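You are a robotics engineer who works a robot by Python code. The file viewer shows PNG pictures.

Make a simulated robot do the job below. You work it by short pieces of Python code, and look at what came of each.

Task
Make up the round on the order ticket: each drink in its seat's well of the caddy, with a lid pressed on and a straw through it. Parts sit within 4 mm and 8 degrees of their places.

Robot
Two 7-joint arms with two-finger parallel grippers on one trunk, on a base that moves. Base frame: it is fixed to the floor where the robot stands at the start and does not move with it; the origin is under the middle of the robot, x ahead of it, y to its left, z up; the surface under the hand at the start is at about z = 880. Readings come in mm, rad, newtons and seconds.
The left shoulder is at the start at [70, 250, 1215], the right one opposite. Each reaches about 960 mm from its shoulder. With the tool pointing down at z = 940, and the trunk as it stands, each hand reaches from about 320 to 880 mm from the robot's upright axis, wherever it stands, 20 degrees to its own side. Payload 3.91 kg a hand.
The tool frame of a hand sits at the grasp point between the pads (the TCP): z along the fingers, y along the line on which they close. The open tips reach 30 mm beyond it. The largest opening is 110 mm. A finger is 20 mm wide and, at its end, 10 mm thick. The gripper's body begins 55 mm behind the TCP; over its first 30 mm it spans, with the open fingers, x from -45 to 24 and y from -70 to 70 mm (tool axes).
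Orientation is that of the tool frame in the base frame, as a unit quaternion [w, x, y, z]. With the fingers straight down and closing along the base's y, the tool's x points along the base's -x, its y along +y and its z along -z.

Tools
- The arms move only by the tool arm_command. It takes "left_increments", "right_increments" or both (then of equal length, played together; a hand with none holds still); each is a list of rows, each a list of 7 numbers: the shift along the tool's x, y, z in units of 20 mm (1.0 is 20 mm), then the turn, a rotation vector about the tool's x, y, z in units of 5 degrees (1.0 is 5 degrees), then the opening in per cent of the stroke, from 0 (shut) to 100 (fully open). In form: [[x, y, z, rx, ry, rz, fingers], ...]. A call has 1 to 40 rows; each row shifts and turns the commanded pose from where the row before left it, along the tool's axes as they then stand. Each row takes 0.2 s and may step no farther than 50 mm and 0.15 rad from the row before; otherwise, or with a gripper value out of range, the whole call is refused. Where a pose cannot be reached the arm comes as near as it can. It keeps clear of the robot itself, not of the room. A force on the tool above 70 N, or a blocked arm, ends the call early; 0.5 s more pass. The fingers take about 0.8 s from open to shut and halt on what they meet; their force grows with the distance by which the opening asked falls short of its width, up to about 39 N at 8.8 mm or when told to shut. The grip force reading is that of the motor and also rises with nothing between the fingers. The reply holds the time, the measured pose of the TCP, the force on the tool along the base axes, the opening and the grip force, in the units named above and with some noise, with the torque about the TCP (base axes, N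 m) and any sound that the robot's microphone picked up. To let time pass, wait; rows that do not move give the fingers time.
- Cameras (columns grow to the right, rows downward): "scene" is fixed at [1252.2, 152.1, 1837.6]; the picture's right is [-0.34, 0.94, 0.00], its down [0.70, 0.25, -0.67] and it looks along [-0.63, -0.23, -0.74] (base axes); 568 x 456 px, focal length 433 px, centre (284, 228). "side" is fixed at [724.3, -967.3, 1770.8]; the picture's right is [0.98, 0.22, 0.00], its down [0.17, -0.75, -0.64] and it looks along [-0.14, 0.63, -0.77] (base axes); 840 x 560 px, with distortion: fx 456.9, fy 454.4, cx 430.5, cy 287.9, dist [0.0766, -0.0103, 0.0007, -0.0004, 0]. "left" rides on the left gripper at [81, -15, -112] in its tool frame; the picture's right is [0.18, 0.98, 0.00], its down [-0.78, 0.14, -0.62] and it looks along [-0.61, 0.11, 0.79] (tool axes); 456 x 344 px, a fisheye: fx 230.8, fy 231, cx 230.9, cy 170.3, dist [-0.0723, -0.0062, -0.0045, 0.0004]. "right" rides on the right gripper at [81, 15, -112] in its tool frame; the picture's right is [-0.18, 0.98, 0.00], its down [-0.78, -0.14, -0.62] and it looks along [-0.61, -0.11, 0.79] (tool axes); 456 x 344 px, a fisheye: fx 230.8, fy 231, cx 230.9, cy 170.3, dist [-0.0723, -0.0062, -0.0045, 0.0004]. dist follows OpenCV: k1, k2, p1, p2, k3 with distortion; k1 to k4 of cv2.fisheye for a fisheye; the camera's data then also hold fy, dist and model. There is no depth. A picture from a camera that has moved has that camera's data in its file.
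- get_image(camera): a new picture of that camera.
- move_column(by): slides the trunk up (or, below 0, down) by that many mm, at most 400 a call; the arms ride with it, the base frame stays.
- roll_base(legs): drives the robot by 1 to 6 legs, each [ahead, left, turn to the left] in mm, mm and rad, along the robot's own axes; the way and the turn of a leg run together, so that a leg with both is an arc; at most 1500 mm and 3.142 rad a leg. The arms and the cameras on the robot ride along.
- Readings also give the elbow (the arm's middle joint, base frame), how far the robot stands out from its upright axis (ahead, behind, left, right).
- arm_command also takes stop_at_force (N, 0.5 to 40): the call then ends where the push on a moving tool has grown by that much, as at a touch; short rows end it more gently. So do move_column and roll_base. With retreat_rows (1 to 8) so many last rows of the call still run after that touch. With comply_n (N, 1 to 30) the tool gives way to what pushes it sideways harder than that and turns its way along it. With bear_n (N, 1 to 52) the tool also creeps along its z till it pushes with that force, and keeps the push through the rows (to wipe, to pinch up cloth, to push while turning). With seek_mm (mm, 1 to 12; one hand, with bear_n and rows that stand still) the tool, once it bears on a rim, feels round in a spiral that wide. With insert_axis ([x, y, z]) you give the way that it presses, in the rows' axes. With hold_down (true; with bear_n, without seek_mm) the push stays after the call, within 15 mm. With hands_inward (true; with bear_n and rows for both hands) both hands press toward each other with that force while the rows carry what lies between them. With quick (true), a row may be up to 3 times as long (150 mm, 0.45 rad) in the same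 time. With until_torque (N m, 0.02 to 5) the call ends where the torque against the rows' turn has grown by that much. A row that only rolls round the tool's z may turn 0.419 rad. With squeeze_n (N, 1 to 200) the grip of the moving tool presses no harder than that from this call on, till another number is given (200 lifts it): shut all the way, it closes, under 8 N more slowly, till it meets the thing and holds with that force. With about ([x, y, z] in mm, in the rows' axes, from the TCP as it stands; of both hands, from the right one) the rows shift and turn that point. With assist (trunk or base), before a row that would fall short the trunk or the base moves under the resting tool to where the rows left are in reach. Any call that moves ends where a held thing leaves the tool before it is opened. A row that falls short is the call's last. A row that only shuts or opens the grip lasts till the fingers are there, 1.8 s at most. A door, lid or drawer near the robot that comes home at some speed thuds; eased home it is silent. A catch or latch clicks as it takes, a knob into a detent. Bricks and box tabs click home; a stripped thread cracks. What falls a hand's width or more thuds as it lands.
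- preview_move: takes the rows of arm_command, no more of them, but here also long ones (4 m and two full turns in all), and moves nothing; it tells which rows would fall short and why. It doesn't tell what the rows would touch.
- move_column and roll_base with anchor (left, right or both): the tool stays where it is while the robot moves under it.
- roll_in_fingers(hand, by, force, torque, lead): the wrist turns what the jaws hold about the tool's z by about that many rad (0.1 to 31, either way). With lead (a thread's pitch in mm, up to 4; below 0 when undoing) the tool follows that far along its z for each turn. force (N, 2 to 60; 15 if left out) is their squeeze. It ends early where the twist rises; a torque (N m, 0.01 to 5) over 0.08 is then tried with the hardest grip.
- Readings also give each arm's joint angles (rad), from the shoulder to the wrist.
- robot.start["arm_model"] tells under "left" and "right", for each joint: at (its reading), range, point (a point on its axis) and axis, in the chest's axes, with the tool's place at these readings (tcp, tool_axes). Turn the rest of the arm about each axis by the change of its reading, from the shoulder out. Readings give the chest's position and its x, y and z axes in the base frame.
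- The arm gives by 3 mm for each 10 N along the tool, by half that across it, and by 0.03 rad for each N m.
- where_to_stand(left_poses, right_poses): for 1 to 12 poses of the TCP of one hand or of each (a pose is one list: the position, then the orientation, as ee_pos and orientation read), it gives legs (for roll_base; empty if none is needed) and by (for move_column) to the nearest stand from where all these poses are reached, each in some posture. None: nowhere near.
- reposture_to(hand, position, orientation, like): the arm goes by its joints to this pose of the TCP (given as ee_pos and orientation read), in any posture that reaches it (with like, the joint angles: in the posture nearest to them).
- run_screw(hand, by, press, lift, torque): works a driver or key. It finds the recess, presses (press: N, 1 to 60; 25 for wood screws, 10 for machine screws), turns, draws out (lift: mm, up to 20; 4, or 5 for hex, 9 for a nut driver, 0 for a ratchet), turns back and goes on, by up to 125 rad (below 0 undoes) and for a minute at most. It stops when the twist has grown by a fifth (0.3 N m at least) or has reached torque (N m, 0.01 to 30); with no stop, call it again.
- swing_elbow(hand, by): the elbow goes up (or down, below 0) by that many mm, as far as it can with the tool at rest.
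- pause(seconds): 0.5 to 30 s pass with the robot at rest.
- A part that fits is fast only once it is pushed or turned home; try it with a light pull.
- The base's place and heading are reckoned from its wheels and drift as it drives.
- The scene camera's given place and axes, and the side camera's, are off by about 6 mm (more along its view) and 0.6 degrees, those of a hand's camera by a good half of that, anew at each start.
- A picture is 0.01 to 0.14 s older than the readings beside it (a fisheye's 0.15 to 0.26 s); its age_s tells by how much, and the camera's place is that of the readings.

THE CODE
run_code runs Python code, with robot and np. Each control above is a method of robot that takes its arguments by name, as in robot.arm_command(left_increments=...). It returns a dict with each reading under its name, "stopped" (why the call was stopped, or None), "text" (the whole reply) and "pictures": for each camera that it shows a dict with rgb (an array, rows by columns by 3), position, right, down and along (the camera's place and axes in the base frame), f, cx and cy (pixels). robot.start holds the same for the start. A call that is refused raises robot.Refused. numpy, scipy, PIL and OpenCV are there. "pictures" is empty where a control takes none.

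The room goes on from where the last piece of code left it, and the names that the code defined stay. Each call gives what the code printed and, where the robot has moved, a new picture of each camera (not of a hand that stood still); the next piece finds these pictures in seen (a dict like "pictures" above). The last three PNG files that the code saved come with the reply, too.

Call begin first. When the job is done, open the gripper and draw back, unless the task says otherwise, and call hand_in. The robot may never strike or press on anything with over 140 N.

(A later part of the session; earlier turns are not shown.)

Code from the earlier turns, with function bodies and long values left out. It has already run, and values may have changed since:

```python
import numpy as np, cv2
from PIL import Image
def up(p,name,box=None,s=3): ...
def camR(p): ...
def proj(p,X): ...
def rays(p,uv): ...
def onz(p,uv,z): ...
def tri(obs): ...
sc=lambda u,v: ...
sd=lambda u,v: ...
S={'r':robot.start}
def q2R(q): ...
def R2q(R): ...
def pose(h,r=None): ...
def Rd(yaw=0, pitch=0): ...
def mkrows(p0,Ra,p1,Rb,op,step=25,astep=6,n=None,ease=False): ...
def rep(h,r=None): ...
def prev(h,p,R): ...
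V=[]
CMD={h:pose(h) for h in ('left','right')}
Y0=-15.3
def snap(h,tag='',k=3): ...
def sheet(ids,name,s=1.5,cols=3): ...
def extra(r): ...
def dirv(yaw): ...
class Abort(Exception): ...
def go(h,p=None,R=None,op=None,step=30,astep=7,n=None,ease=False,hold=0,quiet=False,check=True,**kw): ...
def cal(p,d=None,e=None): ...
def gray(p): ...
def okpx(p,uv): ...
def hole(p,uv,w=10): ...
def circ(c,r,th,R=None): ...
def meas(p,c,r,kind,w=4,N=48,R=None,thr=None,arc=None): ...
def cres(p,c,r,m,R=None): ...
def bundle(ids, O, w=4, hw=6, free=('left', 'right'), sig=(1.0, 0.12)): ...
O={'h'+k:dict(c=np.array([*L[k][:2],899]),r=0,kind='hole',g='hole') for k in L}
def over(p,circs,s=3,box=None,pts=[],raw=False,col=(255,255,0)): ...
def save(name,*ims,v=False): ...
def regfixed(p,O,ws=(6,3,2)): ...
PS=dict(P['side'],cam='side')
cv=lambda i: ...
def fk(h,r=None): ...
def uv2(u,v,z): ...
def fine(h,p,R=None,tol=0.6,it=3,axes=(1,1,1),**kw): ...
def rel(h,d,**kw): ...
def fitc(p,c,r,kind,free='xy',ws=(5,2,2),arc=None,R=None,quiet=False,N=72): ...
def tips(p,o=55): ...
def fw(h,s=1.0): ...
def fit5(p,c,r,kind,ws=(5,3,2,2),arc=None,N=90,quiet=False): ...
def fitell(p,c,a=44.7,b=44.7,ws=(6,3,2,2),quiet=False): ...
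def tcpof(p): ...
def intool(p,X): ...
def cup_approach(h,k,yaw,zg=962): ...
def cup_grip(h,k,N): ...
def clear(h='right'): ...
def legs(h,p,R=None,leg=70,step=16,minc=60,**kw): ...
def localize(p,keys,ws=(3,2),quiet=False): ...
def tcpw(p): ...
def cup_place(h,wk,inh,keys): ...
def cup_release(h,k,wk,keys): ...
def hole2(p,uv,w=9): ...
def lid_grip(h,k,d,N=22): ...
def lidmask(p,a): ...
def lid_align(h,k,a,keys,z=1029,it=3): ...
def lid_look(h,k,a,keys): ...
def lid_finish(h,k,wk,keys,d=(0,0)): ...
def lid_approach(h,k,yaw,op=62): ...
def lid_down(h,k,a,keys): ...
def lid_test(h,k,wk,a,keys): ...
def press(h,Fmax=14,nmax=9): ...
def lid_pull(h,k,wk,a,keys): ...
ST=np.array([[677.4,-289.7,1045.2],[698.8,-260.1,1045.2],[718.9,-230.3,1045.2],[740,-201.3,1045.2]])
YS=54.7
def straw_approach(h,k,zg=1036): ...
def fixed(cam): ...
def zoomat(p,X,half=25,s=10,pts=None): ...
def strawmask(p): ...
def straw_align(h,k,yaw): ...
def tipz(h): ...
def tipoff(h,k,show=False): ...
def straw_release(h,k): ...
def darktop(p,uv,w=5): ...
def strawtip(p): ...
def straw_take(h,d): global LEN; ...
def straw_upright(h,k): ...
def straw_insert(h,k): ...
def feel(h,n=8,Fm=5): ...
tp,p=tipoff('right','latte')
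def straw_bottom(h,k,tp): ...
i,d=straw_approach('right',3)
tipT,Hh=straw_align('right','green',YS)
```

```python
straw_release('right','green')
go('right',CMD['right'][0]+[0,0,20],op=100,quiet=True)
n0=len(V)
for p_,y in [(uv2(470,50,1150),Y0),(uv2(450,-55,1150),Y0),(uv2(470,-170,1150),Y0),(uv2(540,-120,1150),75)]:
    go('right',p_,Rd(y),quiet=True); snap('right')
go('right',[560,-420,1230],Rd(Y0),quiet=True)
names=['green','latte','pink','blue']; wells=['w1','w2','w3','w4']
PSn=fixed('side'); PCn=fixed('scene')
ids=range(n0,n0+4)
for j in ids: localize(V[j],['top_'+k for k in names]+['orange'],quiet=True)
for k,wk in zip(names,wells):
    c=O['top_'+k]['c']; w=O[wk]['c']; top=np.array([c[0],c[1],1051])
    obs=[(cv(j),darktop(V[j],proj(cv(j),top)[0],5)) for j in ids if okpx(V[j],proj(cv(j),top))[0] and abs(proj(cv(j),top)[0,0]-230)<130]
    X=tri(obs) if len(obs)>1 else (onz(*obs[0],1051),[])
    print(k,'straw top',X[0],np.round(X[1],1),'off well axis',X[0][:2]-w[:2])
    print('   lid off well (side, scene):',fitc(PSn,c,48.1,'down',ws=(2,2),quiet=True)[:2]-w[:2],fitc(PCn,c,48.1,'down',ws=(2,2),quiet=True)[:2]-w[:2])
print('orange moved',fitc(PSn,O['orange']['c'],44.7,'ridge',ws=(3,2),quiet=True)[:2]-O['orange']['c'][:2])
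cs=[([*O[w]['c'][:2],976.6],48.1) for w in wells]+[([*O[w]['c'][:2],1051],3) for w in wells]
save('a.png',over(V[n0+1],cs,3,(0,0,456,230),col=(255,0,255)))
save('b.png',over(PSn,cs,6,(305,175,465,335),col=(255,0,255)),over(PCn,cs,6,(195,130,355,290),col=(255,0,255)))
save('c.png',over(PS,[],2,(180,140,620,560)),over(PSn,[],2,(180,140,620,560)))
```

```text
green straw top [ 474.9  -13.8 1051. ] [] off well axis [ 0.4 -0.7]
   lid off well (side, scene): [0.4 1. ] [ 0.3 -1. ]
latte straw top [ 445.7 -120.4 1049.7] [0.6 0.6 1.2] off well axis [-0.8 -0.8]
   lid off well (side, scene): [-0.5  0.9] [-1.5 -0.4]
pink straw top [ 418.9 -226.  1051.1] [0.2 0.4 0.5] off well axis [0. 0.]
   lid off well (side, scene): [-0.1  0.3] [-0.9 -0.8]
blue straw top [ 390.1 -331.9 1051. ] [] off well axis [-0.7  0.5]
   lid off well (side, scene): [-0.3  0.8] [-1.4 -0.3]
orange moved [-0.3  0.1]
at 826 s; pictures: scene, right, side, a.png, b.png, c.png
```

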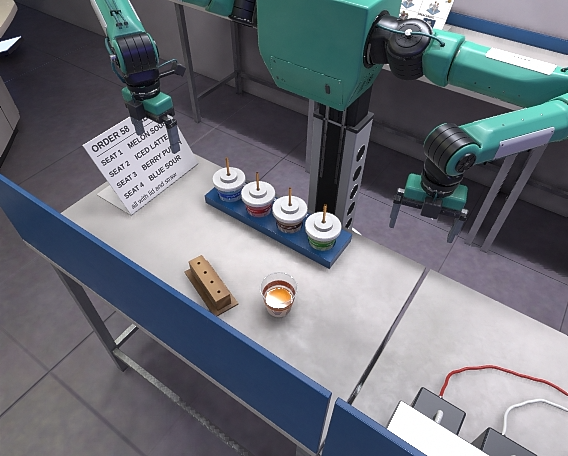

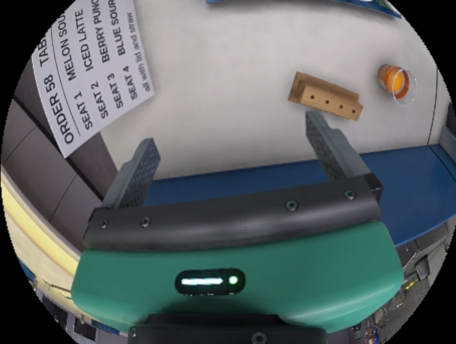

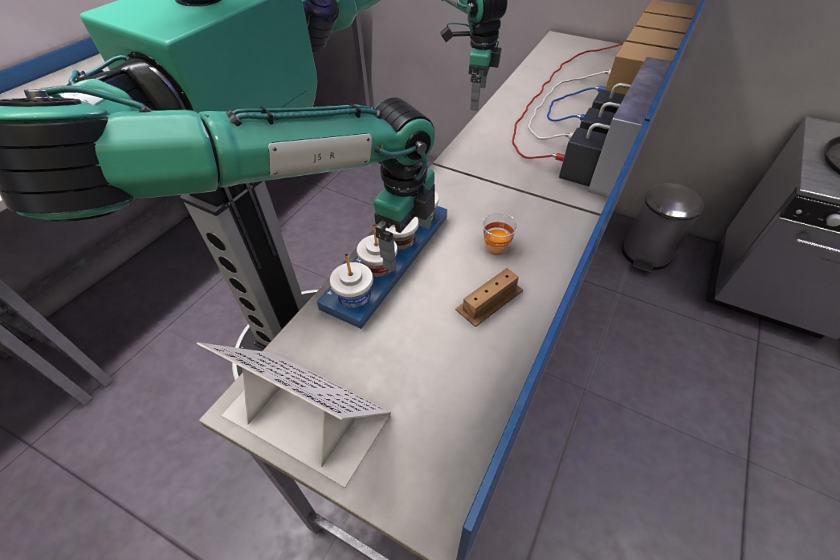

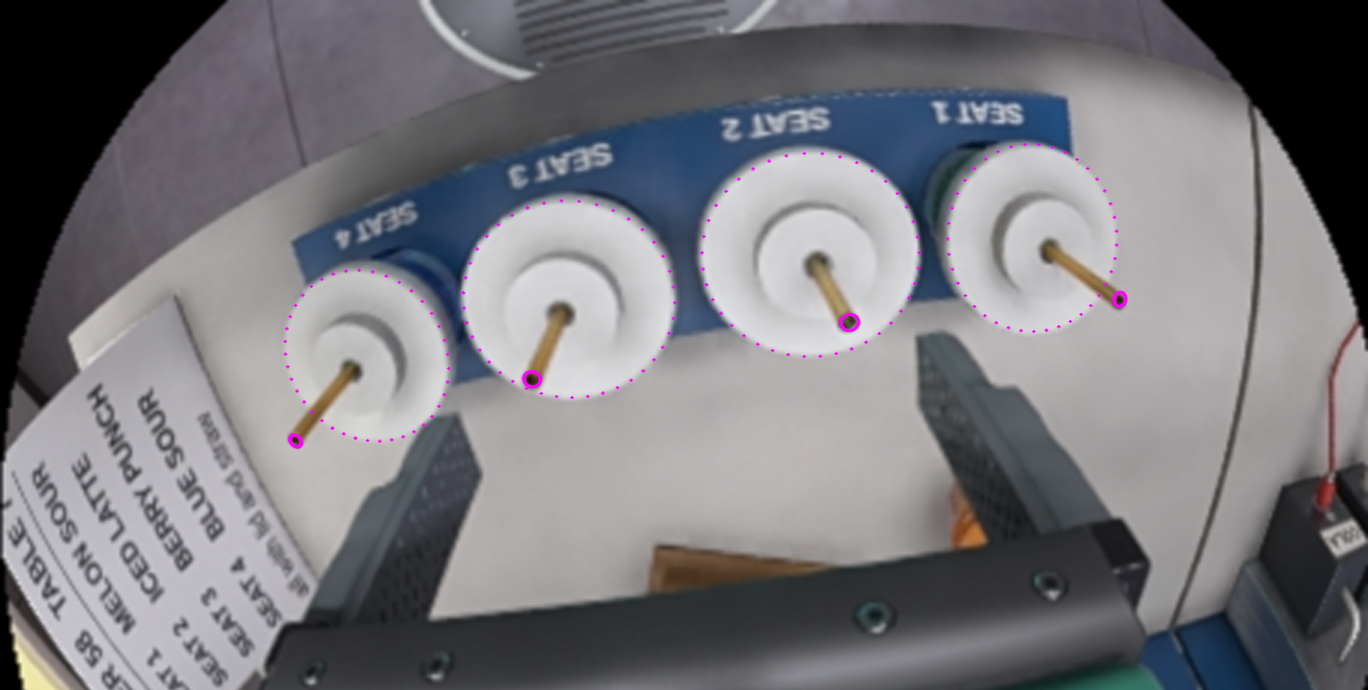

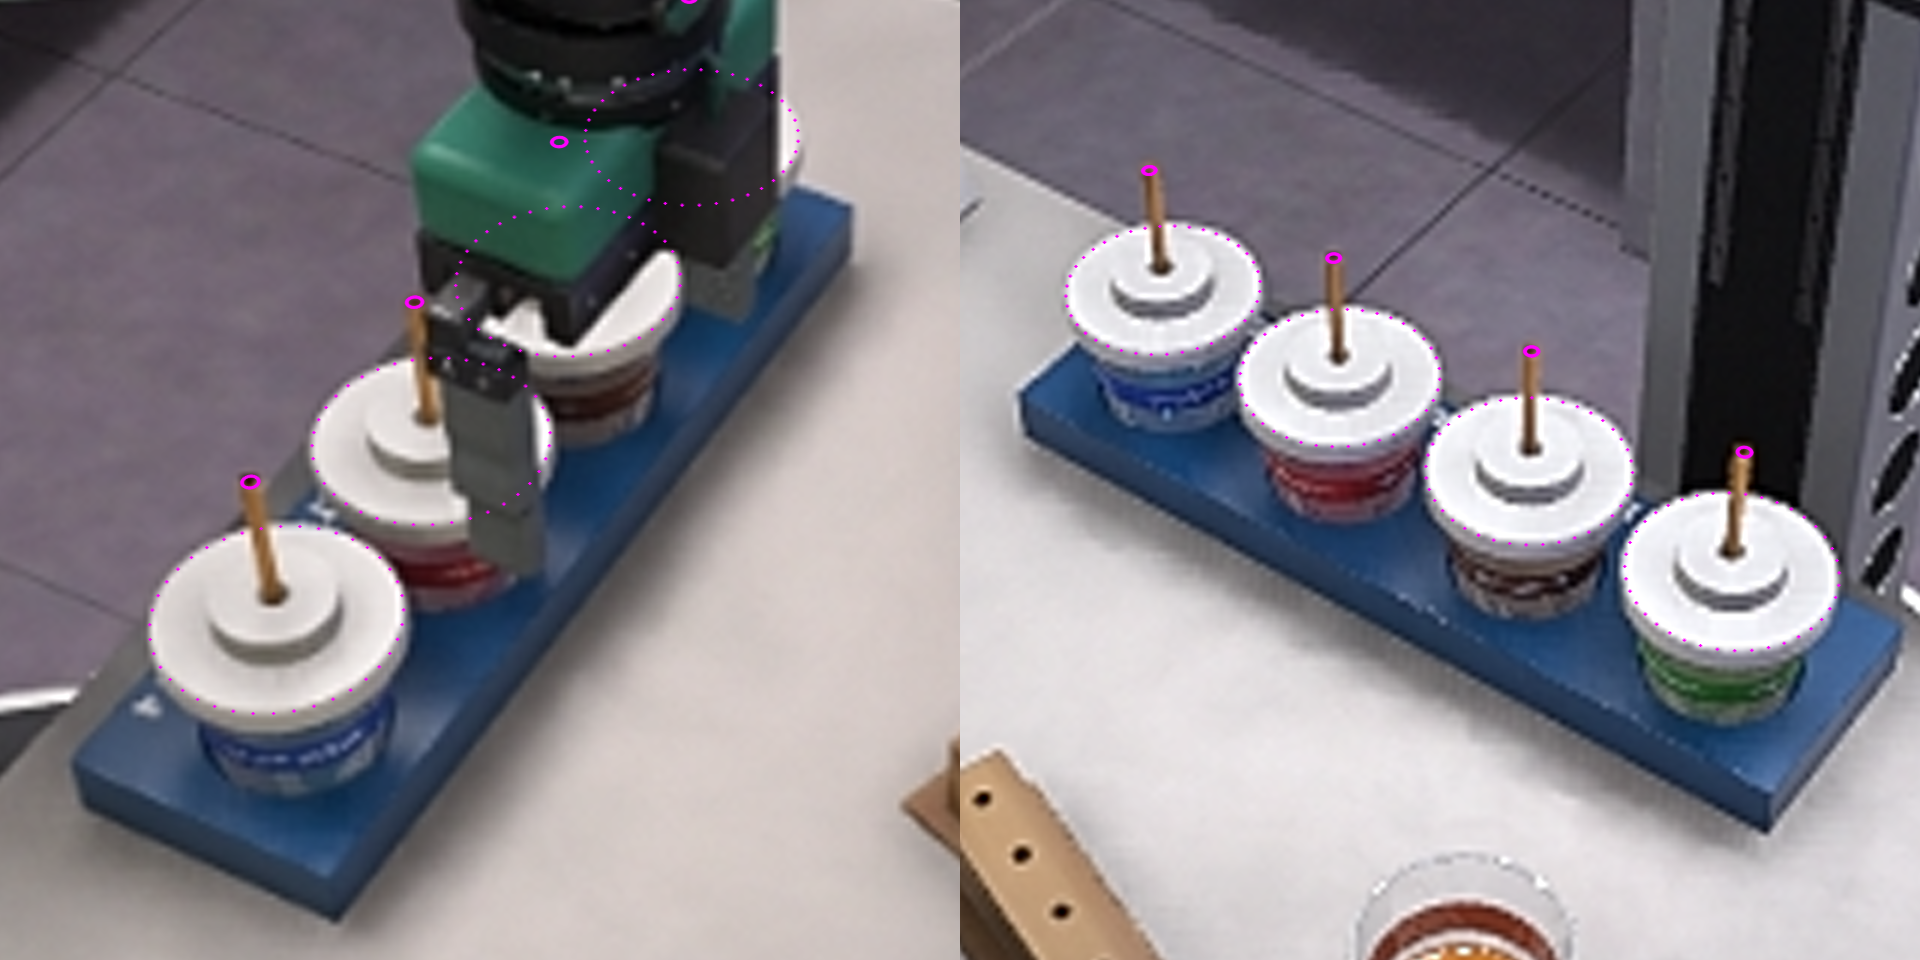

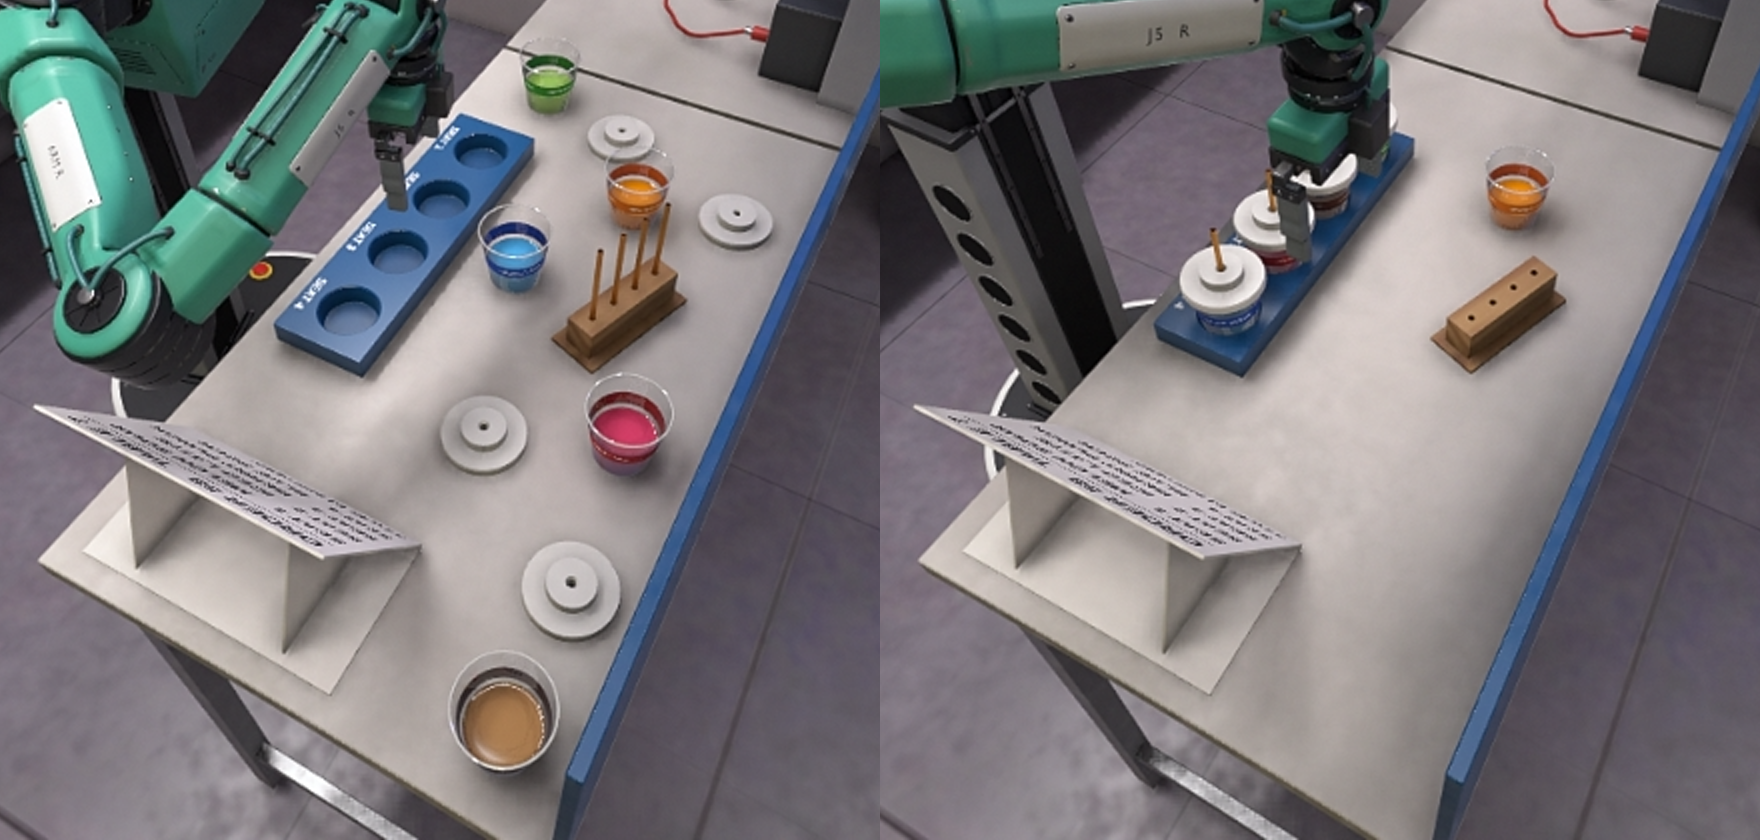

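```python
go('right',[520,-560,1270],Rd(Y0))
r=robot.pause(seconds=5); S['r']=r; rep('right'); rep('left'); extra(r)
PSn=fixed('side'); PCn=fixed('scene')
save('b.png',over(PSn,cs,6,(305,175,465,335),col=(255,0,255)),over(PCn,cs,6,(195,130,355,290),col=(255,0,255)))
```

```text
right t 827.4 p [ 520.3 -559.6 1269.1] err [ 0.3  0.4 -0.9] rot err [-0.14, -0.21, 0.01] F [-0.5 -1.2  0.3] T [0.02, 0.0, 0.01] open 109.8 grip 0.0 elb [ 197.3 -742.4 1489.4] stop None
right t 832.4 p [ 521.7 -560.  1269. ] err [ 1.7  0.  -1. ] rot err [-0.14, -0.21, 0.01] F [ 0.4 -0.1  0.1] T [-0.02, 0.02, 0.01] open 109.8 grip 0.0 elb [ 197.3 -742.4 1489.4] stop None
left t 832.4 p [ 579.1  218.9 1179.4] err [-0.9 -1.1 -0.6] rot err [0.0, 0.34, 0.11] F [-0.4 -0.1  0.2] T [0.03, -0.02, 0.02] open 110.0 grip 0.1 elb [ 307.5  474.2 1364.8] stop None
at 832 s; pictures: scene, right, side, b.png
```

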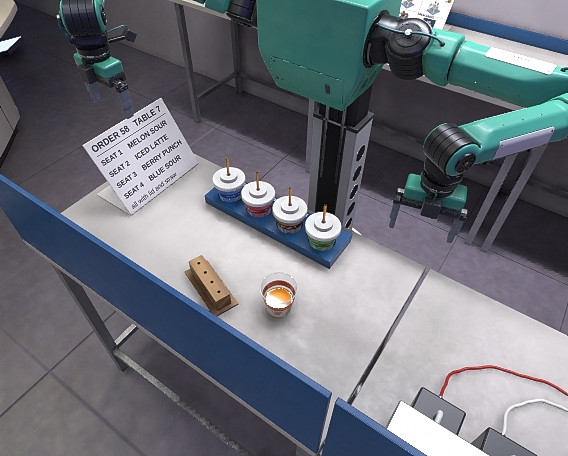

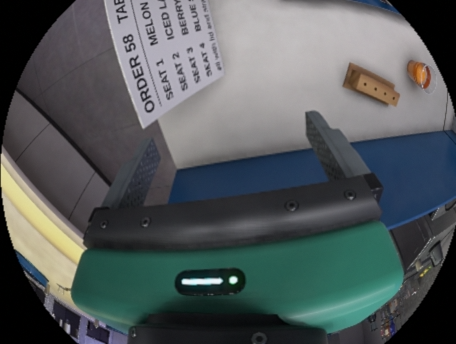

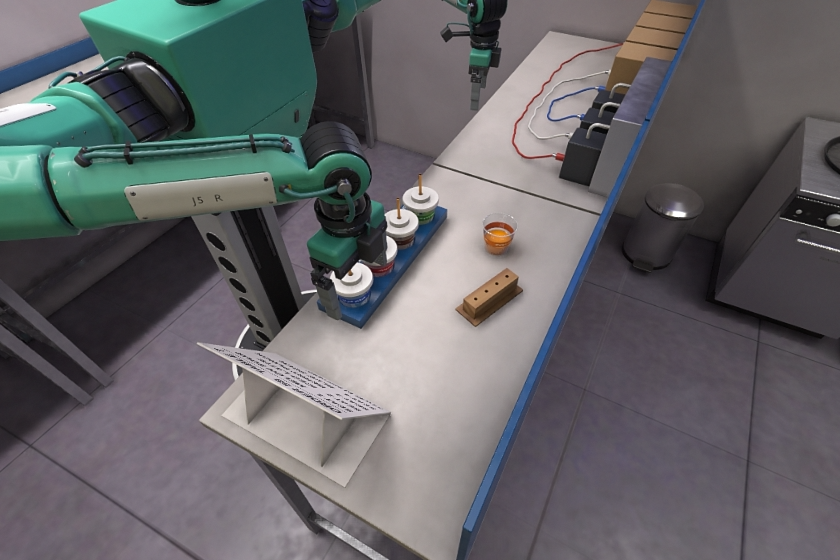

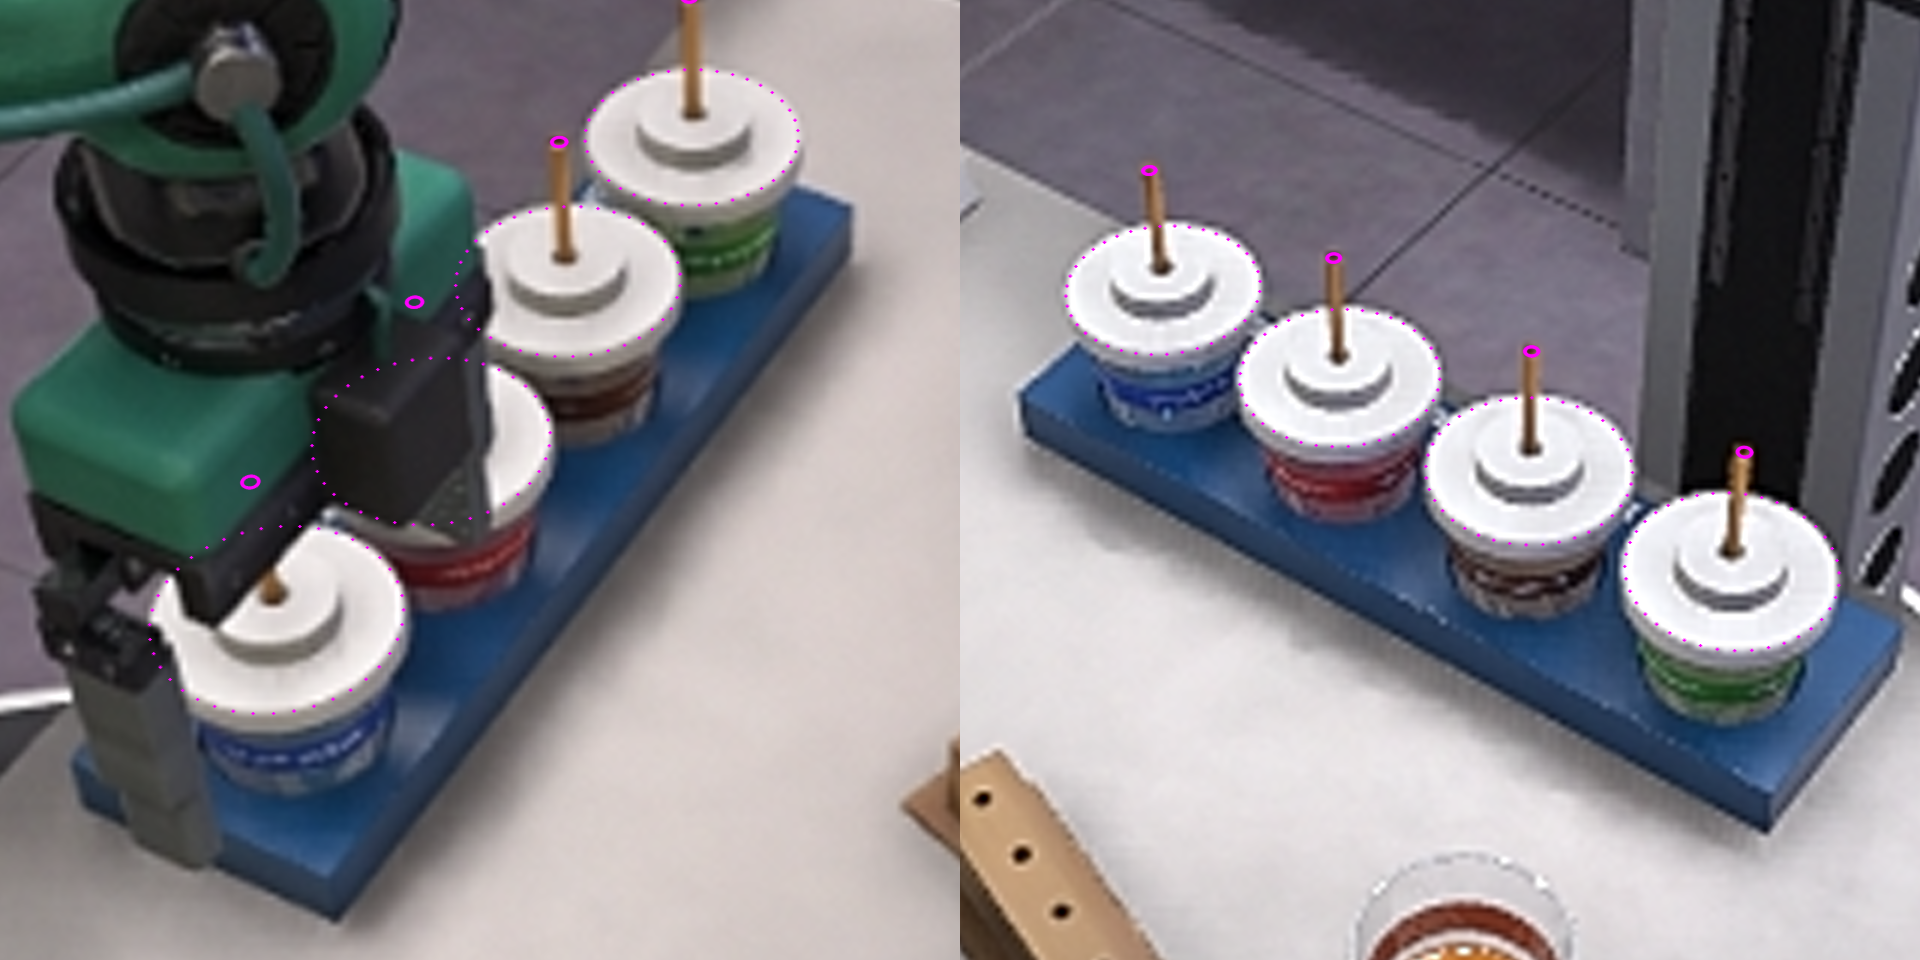

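Request:
hand_in()

```text
Handed in.
```

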